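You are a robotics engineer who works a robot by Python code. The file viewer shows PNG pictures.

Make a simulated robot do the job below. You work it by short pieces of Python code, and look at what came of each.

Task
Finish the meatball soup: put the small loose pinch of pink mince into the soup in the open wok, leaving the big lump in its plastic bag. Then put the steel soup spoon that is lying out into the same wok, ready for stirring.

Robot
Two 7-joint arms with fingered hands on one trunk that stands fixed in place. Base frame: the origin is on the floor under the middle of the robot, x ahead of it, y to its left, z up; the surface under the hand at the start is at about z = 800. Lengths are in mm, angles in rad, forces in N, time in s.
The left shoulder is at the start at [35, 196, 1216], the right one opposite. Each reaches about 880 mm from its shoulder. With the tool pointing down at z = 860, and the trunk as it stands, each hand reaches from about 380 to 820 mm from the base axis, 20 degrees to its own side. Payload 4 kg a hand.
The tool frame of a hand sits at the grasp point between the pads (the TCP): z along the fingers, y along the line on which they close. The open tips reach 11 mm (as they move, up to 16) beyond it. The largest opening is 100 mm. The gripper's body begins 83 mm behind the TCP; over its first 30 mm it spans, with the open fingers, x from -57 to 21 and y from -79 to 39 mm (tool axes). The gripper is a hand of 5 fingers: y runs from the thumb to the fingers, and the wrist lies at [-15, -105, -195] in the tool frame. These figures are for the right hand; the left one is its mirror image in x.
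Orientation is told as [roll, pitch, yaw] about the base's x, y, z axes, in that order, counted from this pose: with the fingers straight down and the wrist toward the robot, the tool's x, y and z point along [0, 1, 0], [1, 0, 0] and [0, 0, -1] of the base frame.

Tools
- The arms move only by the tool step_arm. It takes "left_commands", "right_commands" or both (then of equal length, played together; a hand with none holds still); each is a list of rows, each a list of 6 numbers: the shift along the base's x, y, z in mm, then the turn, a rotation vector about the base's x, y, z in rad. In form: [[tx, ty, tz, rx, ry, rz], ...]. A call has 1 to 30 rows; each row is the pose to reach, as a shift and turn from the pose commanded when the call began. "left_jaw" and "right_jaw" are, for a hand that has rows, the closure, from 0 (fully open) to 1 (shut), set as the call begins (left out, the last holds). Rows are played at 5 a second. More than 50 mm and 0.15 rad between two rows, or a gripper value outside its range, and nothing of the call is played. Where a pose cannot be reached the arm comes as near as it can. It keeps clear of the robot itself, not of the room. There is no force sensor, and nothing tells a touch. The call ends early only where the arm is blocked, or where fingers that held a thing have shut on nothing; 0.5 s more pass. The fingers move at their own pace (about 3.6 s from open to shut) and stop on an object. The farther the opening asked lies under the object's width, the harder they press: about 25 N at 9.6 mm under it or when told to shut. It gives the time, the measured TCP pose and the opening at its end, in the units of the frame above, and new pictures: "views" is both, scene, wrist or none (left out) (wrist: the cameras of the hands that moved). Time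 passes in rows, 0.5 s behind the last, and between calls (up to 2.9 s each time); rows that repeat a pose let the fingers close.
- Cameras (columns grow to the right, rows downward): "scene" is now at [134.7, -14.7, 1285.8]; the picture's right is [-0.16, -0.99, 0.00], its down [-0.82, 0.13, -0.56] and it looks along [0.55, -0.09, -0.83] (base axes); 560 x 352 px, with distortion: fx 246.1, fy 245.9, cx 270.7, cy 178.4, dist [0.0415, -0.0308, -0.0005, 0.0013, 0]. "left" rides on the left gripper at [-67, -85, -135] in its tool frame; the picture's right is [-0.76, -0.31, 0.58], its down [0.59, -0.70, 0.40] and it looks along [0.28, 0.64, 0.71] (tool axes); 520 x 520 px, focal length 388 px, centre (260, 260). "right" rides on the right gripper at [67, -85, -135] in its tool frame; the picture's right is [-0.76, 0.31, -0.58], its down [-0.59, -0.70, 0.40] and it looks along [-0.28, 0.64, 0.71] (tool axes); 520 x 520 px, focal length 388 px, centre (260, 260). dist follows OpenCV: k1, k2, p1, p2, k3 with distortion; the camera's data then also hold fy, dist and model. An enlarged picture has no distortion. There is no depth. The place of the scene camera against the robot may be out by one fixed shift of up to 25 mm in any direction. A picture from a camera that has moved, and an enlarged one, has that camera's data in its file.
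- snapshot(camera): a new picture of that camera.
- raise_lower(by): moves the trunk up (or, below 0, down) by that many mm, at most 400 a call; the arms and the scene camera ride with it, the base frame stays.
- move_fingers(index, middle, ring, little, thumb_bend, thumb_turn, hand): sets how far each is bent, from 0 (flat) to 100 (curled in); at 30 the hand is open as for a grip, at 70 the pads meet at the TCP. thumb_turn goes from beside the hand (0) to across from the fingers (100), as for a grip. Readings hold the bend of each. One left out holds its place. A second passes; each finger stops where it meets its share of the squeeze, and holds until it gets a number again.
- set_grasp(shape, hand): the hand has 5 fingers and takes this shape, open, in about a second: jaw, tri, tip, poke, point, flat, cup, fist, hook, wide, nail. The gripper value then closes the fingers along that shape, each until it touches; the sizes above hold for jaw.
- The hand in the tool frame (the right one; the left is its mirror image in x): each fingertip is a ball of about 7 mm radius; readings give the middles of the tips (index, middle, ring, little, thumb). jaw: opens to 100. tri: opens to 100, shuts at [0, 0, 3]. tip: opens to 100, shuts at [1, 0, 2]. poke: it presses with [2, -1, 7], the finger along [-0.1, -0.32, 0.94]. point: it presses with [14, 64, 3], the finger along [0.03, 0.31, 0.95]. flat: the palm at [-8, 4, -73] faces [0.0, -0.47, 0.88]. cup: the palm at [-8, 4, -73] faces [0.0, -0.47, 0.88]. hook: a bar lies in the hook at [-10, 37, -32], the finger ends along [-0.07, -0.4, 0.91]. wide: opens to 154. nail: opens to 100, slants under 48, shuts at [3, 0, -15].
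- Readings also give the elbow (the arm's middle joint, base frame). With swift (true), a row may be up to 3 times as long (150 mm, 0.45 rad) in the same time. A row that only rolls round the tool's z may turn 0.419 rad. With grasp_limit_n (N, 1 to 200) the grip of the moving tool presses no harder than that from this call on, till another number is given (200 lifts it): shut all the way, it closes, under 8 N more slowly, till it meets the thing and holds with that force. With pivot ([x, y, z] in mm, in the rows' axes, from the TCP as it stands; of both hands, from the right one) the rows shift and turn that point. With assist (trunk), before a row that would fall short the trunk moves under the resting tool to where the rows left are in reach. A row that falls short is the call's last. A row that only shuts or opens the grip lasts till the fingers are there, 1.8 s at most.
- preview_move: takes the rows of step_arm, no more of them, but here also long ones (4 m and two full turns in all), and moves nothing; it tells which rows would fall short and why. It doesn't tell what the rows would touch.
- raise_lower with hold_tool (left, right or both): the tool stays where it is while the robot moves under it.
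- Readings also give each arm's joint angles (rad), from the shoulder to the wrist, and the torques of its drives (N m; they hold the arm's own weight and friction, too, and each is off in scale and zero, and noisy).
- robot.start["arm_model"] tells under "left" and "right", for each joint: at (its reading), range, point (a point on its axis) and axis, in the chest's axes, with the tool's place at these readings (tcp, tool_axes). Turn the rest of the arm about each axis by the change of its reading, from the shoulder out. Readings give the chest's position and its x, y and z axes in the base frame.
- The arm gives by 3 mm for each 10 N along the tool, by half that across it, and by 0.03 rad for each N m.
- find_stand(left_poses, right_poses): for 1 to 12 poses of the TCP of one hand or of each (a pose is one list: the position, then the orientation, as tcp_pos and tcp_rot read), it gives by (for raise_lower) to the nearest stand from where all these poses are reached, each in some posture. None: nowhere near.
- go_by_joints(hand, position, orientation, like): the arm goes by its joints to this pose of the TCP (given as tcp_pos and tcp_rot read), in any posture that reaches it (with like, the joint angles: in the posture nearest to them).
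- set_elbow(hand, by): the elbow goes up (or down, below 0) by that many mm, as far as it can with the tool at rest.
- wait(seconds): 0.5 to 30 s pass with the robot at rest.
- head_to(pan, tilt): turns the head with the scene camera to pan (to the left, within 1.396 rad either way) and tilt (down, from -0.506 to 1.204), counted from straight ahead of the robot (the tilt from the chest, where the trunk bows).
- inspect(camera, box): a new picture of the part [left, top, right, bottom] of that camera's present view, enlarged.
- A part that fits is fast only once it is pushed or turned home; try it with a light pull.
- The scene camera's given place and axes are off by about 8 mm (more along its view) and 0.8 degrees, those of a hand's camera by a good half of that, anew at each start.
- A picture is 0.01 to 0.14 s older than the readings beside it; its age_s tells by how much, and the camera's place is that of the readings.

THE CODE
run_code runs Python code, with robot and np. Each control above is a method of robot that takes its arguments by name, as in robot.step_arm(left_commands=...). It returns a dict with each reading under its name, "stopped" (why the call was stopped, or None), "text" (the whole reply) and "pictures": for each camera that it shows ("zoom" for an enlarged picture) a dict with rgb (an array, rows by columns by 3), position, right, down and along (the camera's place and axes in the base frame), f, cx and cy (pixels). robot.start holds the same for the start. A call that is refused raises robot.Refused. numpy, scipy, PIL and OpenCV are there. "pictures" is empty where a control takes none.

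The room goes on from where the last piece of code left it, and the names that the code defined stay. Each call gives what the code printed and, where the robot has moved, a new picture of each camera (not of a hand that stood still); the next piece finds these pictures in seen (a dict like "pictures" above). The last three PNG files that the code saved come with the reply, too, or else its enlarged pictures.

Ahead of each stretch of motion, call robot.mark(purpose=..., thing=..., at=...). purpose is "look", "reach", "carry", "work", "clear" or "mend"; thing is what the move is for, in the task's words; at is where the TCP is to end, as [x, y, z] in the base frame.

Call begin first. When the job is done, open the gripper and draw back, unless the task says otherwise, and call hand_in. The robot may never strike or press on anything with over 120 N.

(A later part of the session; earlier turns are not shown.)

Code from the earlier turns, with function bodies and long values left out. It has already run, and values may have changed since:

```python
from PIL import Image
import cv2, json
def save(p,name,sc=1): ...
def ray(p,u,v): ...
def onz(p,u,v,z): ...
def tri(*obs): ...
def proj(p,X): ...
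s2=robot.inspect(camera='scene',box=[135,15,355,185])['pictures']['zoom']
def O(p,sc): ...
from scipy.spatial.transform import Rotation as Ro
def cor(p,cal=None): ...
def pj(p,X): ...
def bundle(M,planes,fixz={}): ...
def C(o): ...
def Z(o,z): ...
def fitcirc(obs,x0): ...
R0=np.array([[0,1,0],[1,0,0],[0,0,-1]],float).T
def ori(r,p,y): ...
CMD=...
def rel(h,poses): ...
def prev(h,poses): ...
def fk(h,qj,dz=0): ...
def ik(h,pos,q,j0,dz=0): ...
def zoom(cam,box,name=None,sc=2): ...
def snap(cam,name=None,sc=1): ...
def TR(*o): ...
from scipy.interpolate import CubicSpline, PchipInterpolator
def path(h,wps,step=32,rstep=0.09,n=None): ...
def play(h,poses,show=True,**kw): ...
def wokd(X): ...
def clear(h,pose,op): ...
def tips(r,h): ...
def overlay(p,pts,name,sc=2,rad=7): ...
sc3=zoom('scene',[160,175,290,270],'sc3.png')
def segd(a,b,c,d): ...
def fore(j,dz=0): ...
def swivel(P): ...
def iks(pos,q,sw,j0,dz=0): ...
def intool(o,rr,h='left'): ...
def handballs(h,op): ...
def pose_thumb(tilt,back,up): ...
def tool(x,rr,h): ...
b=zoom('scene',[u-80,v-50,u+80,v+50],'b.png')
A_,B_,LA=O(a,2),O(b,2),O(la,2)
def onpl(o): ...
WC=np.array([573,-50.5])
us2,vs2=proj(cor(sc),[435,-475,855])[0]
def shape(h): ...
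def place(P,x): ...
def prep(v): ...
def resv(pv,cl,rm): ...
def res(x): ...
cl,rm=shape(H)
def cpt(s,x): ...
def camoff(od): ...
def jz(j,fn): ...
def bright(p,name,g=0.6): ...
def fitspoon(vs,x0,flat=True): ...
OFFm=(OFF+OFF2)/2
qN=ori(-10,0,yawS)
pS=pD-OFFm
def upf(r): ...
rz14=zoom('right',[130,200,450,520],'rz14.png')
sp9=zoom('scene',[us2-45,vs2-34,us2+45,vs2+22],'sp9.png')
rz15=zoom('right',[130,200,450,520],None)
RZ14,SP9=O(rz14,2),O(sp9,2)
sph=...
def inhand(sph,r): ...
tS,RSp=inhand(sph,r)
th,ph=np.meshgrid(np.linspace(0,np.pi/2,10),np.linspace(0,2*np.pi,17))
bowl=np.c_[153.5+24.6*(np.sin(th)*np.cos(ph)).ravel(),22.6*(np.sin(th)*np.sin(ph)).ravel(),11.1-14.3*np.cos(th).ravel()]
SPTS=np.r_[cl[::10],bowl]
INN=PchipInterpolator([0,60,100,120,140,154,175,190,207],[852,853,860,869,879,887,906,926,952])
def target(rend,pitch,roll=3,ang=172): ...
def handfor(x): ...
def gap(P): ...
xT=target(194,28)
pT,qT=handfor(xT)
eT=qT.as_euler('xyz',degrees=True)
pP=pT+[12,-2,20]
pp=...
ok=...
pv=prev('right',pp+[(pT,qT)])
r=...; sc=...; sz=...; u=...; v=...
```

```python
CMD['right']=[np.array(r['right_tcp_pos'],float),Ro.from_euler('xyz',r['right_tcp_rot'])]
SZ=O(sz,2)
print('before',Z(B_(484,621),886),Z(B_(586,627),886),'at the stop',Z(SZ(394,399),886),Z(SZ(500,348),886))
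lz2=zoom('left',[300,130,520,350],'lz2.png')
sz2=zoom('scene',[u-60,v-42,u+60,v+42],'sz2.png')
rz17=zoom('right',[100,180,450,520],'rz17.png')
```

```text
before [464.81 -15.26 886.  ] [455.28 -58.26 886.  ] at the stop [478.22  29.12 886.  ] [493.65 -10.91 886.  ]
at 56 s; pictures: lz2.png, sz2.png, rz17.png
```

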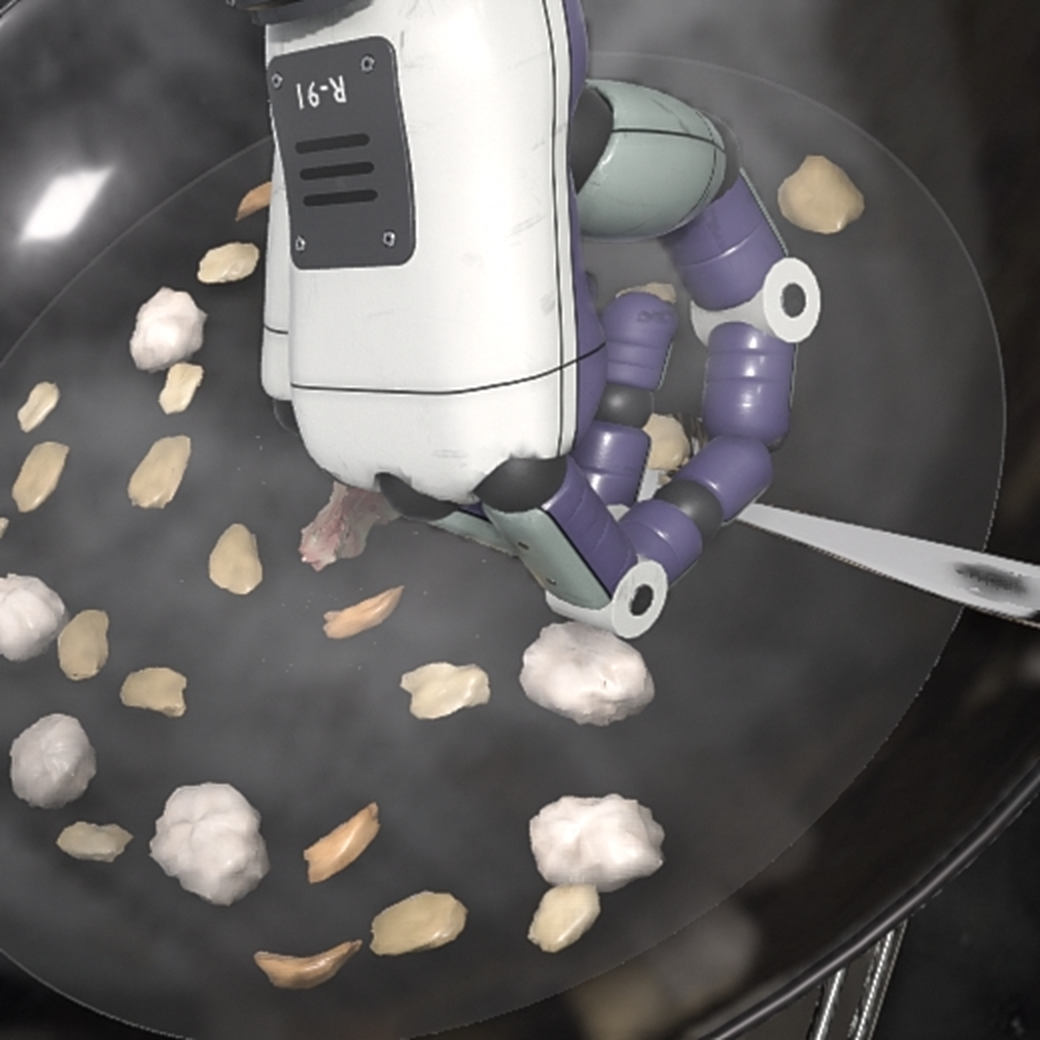

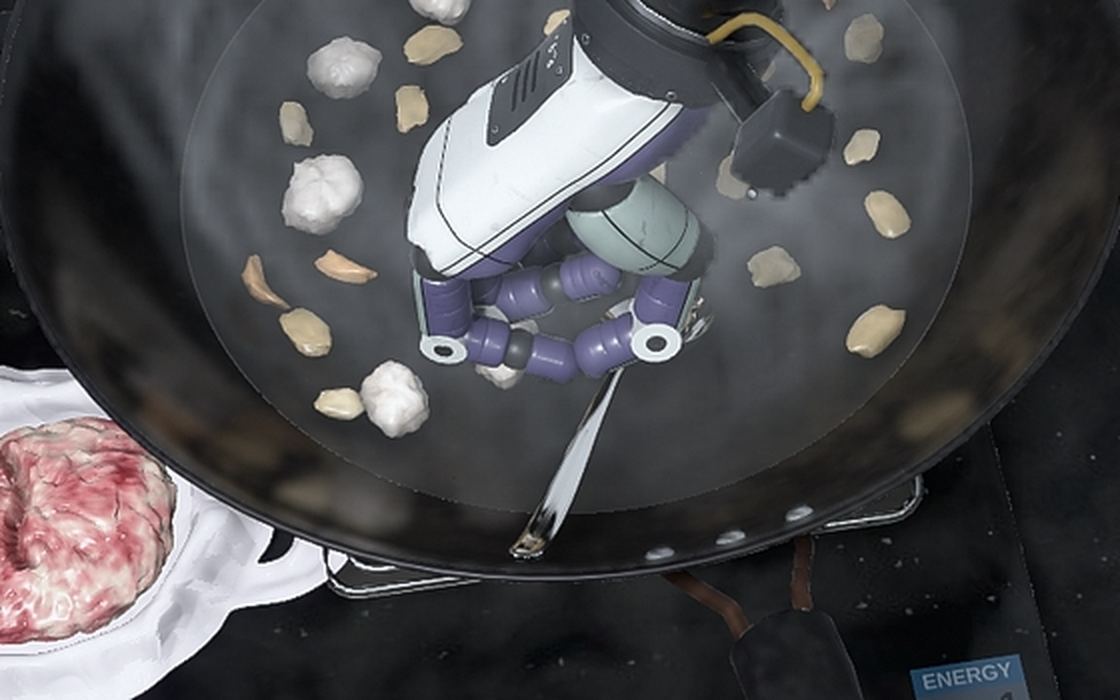

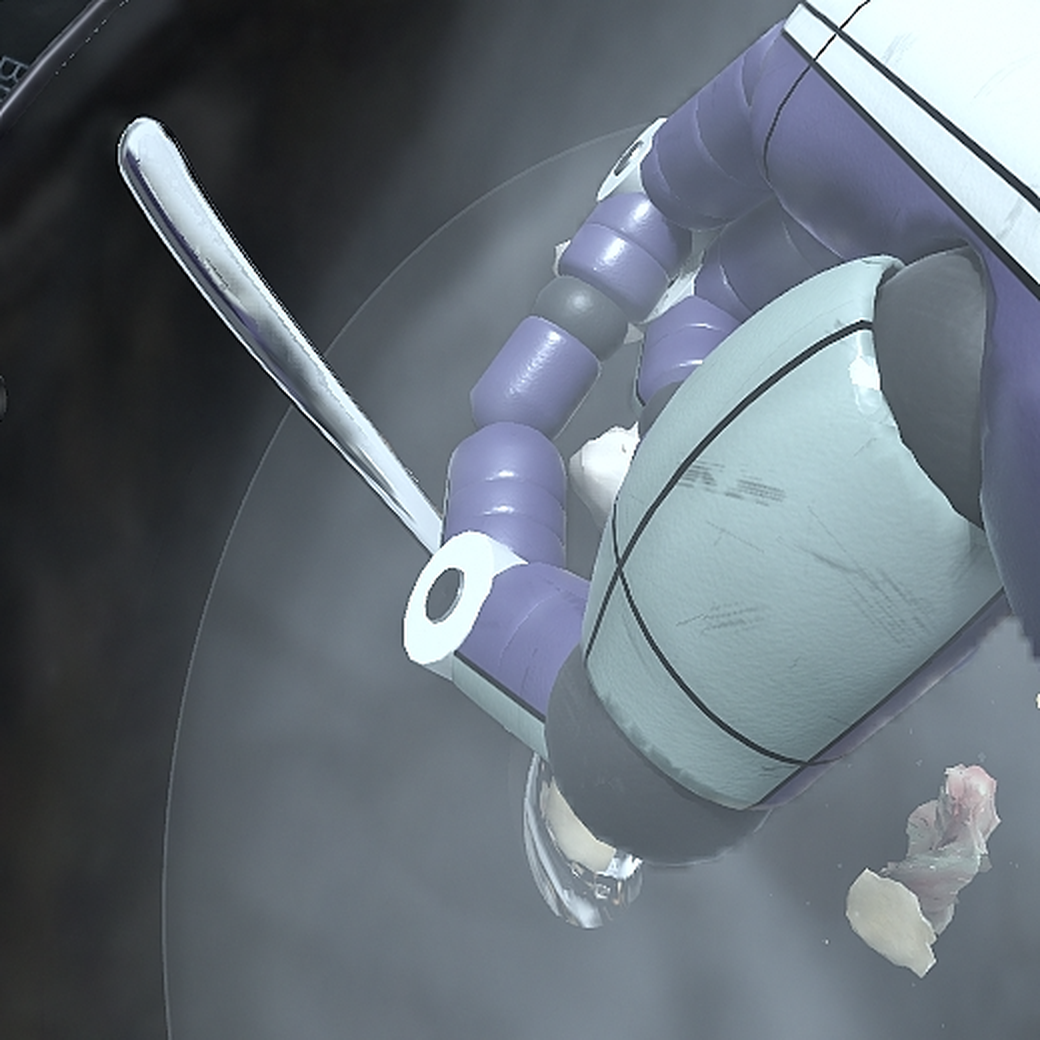

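```python
SZ2,RZ17,LZ2=O(sz2,2),O(rz17,2),O(lz2,2)
spw=fitspoon([(SZ2,(521,558),[(545,520),(570,470),(595,420),(615,378)],None,[]),
(RZ17,(134,120),[(190,235),(260,335),(340,420),(420,520)],None,[(525,800),(535,870),(585,927),(630,905)]),
(LZ2,None,[(760,516),(850,541),(950,570),(1030,593)],None,[])],[385,-28,925,0,26,-20],flat=False)
print('handle end r',np.linalg.norm(spw[:2]-WC),'bowl z',place(bowl,spw)[:,2].min(),place(bowl,spw)[:,2].max(),place(np.array([153.5,0,5]),spw))
m1=TR(SZ2(394,399),LZ2(596,842)); m2=Z(LZ2(587,672),m1[0][2]); print(m1,m2)
def crop(p,x,half=24,n=330):
    c=cor(p); uu,vv=proj(c,x)[0]; k=c['f']/((x-c['position'])@c['along']); s=n/(2*half*k)
    return cv2.warpAffine(np.ascontiguousarray(p['rgb']).astype(np.uint8),np.array([[s,0,n/2-s*uu],[0,s,n/2-s*vv]]),(n,n),flags=cv2.INTER_CUBIC)
A0,B0=np.array([464.8,-15.3,886]),np.array([455.3,-58.3,886])
uu,vv=proj(cor(sc),m1[0])[0]; zz=zoom('scene',[uu-20,vv-14,uu+26,vv+14])
zl=zoom('left',[385,250,465,330])
rowsI=[np.hstack([crop(p,A0) for p in (s2,sc3,b)]),np.hstack([crop(p,B0) for p in (s2,sc3,b)]),np.hstack([crop(zz,m1[0]),crop(zl,m1[0]),crop(zl,m2)])]
Image.fromarray((255*(np.vstack(rowsI)/255.)**2).astype(np.uint8)).save('mb.png')
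```

```text
[381.16 -11.81 945.24 -15.37  33.31 -26.49] 0.5965623780639406
handle end r 195.70077060724003 bowl z 851.4441385343846 884.2774553464601 [498.93 -69.02 864.96]
(array([478.99,  29.32, 884.13]), [0.2, 0.2]) [494.69 -11.84 884.13]
at 56 s; pictures: mb.png
```

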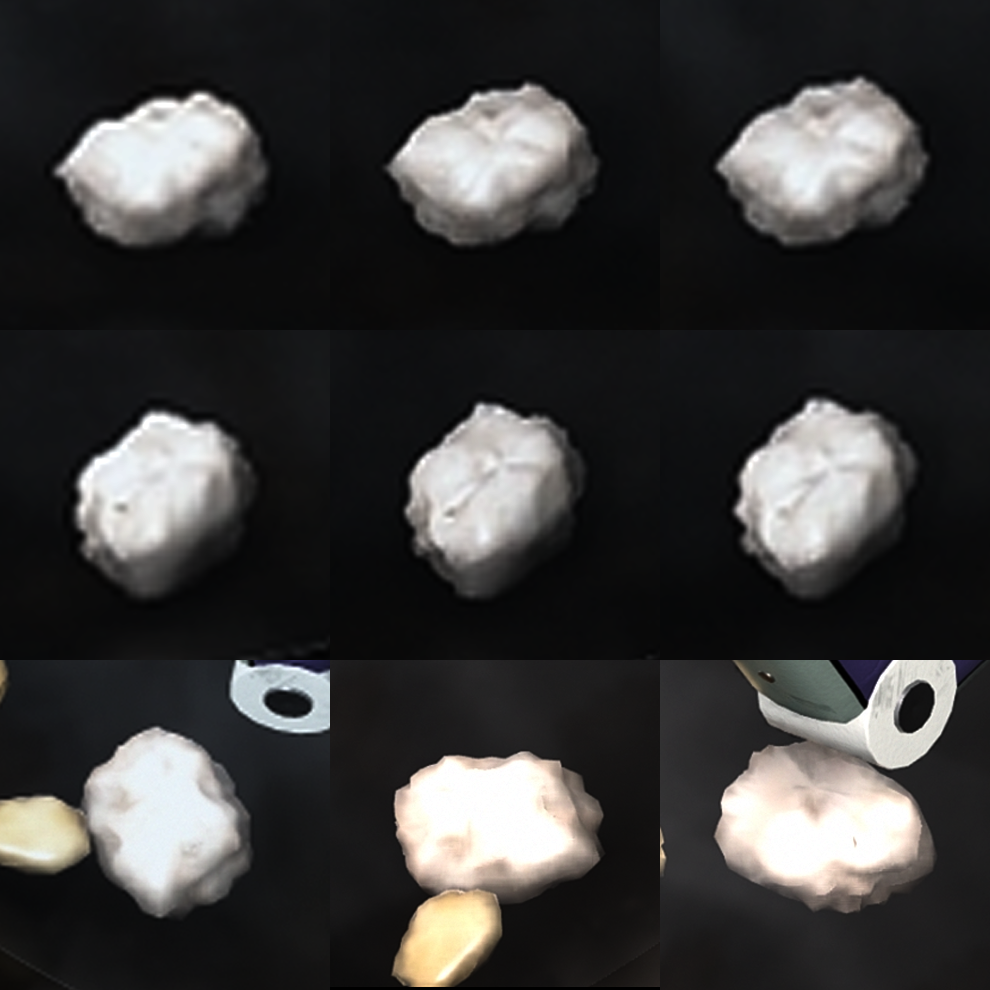

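```python
pE=np.array([440,-290,1130.])
pp=path('right',[([452,-60,1015],ori(10,9,72)),(pE,ori(0,0,25))],step=30,rstep=0.1)
pv=prev('right',pp)
if 'fall short' not in pv['text']:
    robot.mark(purpose='clear',thing='steel soup spoon',at=pE.tolist())
    r=play('right',pp,right_jaw=0.0)
    f1=zoom('scene',[175,110,330,235],'f1.png')
    f2=zoom('scene',[140,190,260,275],'f2.png')
    f3=zoom('left',[250,110,520,380],'f3.png')
```

```text
every row is in reach
right fingertips at the last pose, as now bent (base frame): [[441.0, -285.0, 1145.0], [429.0, -305.0, 1171.0], [432.0, -320.0, 1178.0], [437.0, -329.0, 1185.0], [432.0, -292.0, 1145.0]]
time: 59.5
right_tcp_pos: [440.4, -291.1, 1127.9]
right_tcp_rot: [0.0, -0.003, 0.439]
right_width: 99.1
right_shape: nail
right_bend: [30.0, 91.0, 93.0, 96.0, 29.0, 98.0]
right_fingertips: [[0.8, 54.7, 0.2], [-9.0, -11.8, -33.4], [-23.9, -17.7, -41.1], [-33.0, -16.7, -48.9], [0.3, -57.9, 3.3]]
right_joint angles: [1.005, 1.37, -1.417, 2.056, 0.995, -0.66, 0.452]
right_joint torques: [10.5, 7.04, 7.19, 1.29, -0.18, 0.53, 0.02]
right_elbow: [104.1, -525.8, 1425.8]
right joints allow a turn about the tool's z of: [2.443, -3.316]
trunk travel left (down, up): [-669.0, 77.0]
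chest position: [0.9, -0.9, 1472.9]
chest axes: [[1.0, 0.0, -0.0015], [0.0, 1.0, 0.0001], [0.0015, -0.0001, 1.0]]
head pan, tilt: [-0.161, 0.976]
at 60 s; pictures: scene, right, f1.png, f2.png, f3.png
```

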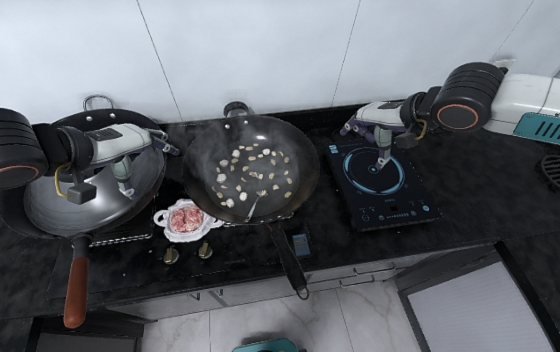

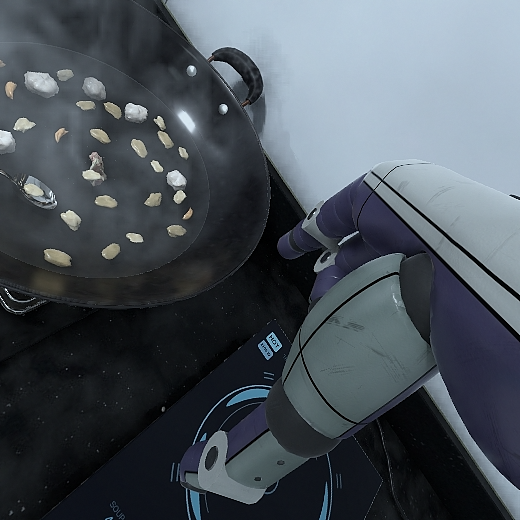

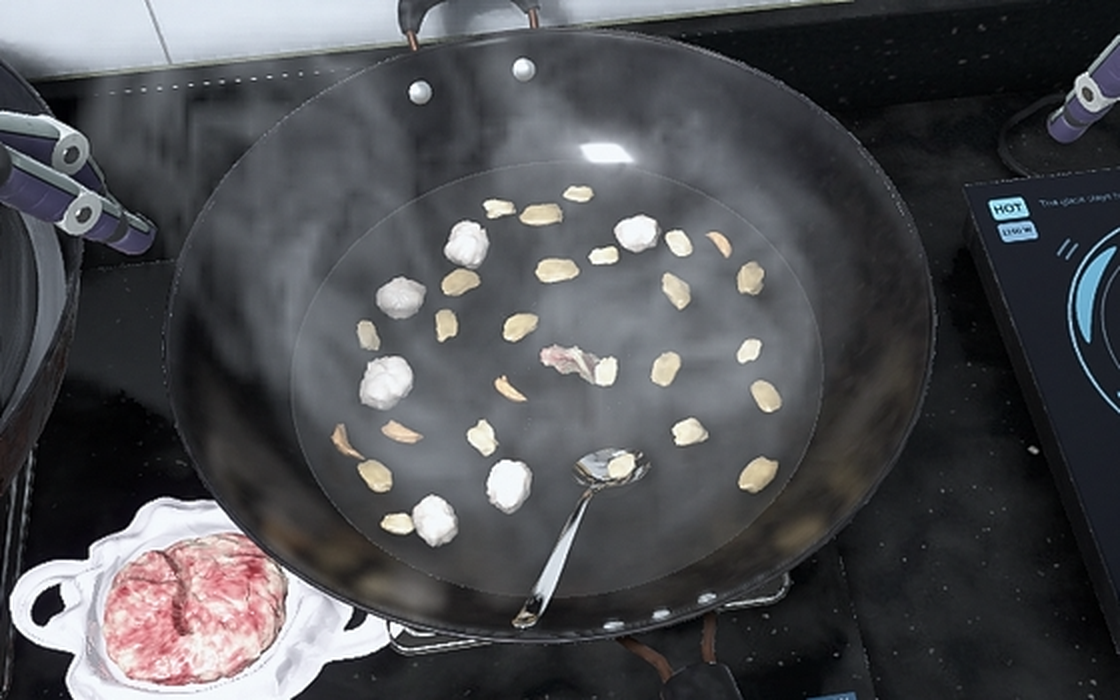

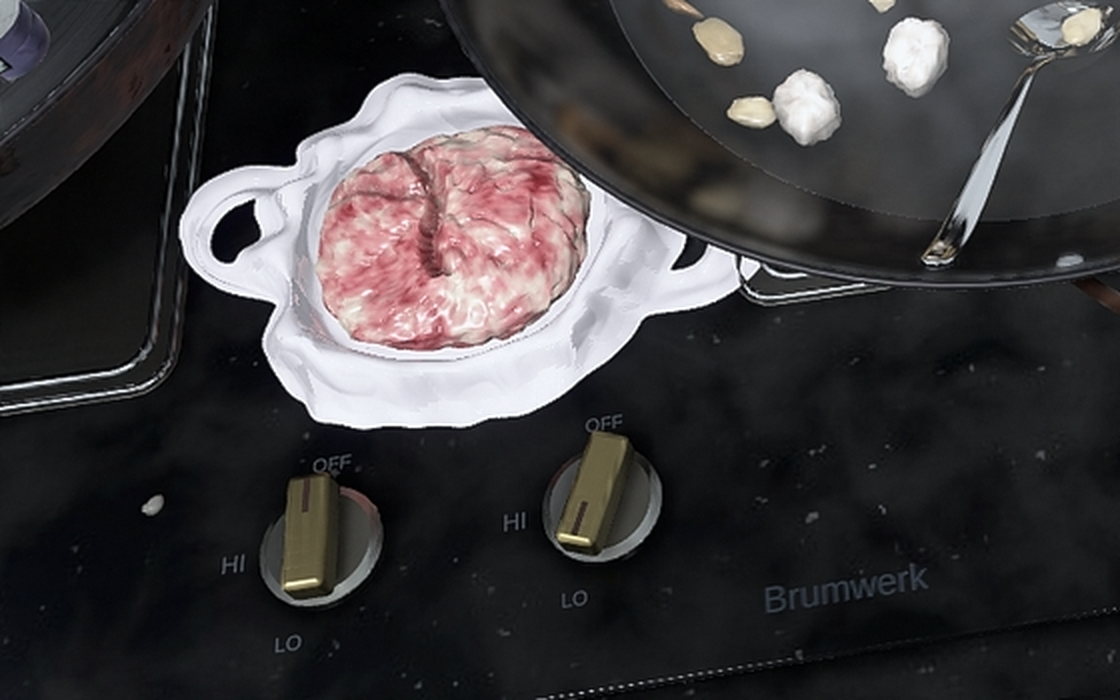

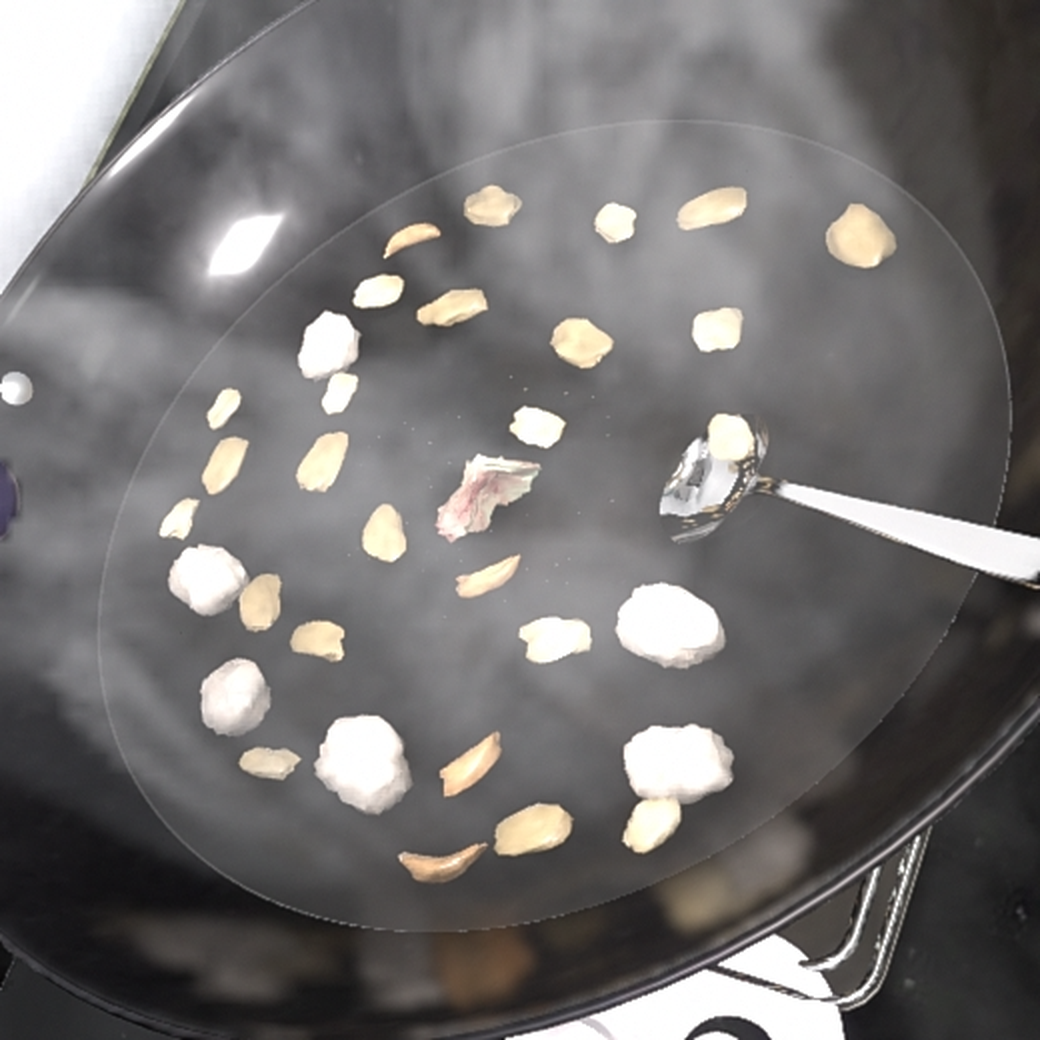

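```python
F1,F3=O(f1,2),O(f3,2)
print('handle end then/now',Z(SZ2(521,558),944),Z(F1(520,627),944))
print('bowl',TR(F1(611,468),F3(714,478)),'neck',TR(F1(596,487),F3(758,484)),'mince',TR(F1(570,361),F3(482,494)))
f4=zoom('scene',[320,130,470,240],'f4.png')
f5=zoom('scene',[0,85,190,335],'f5.png')
```

```text
handle end then/now [382.74 -11.73 944.  ] [383.01 -11.94 944.  ]
bowl (array([506.13, -70.74, 868.93]), [0.3, 0.3]) neck (array([484.17, -59.72, 887.19]), [0.8, 0.8]) mince (array([582.44, -56.67, 870.04]), [0.4, 0.4])
at 60 s; pictures: f4.png, f5.png
```

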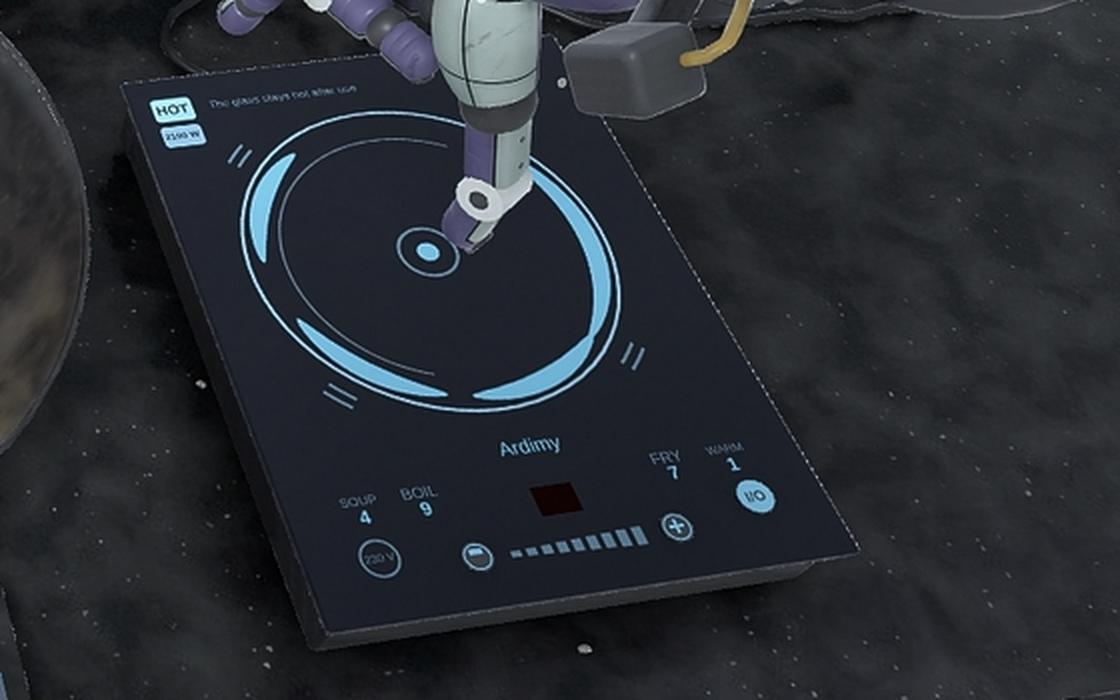

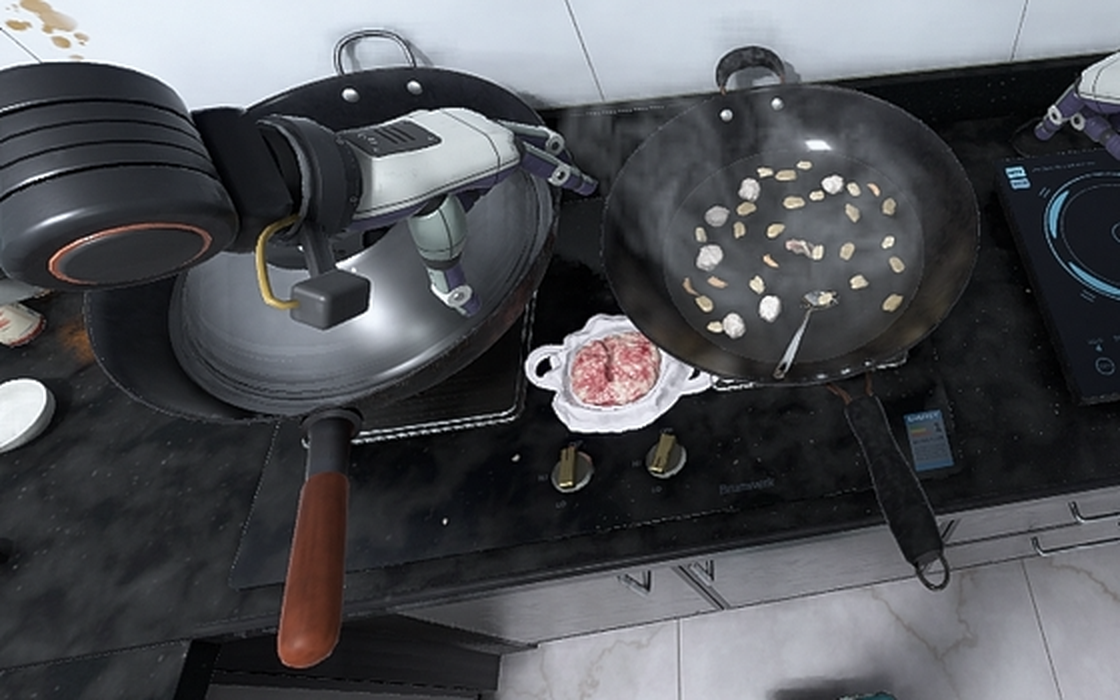

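Request:
hand_in()

```text
Handed in.
```

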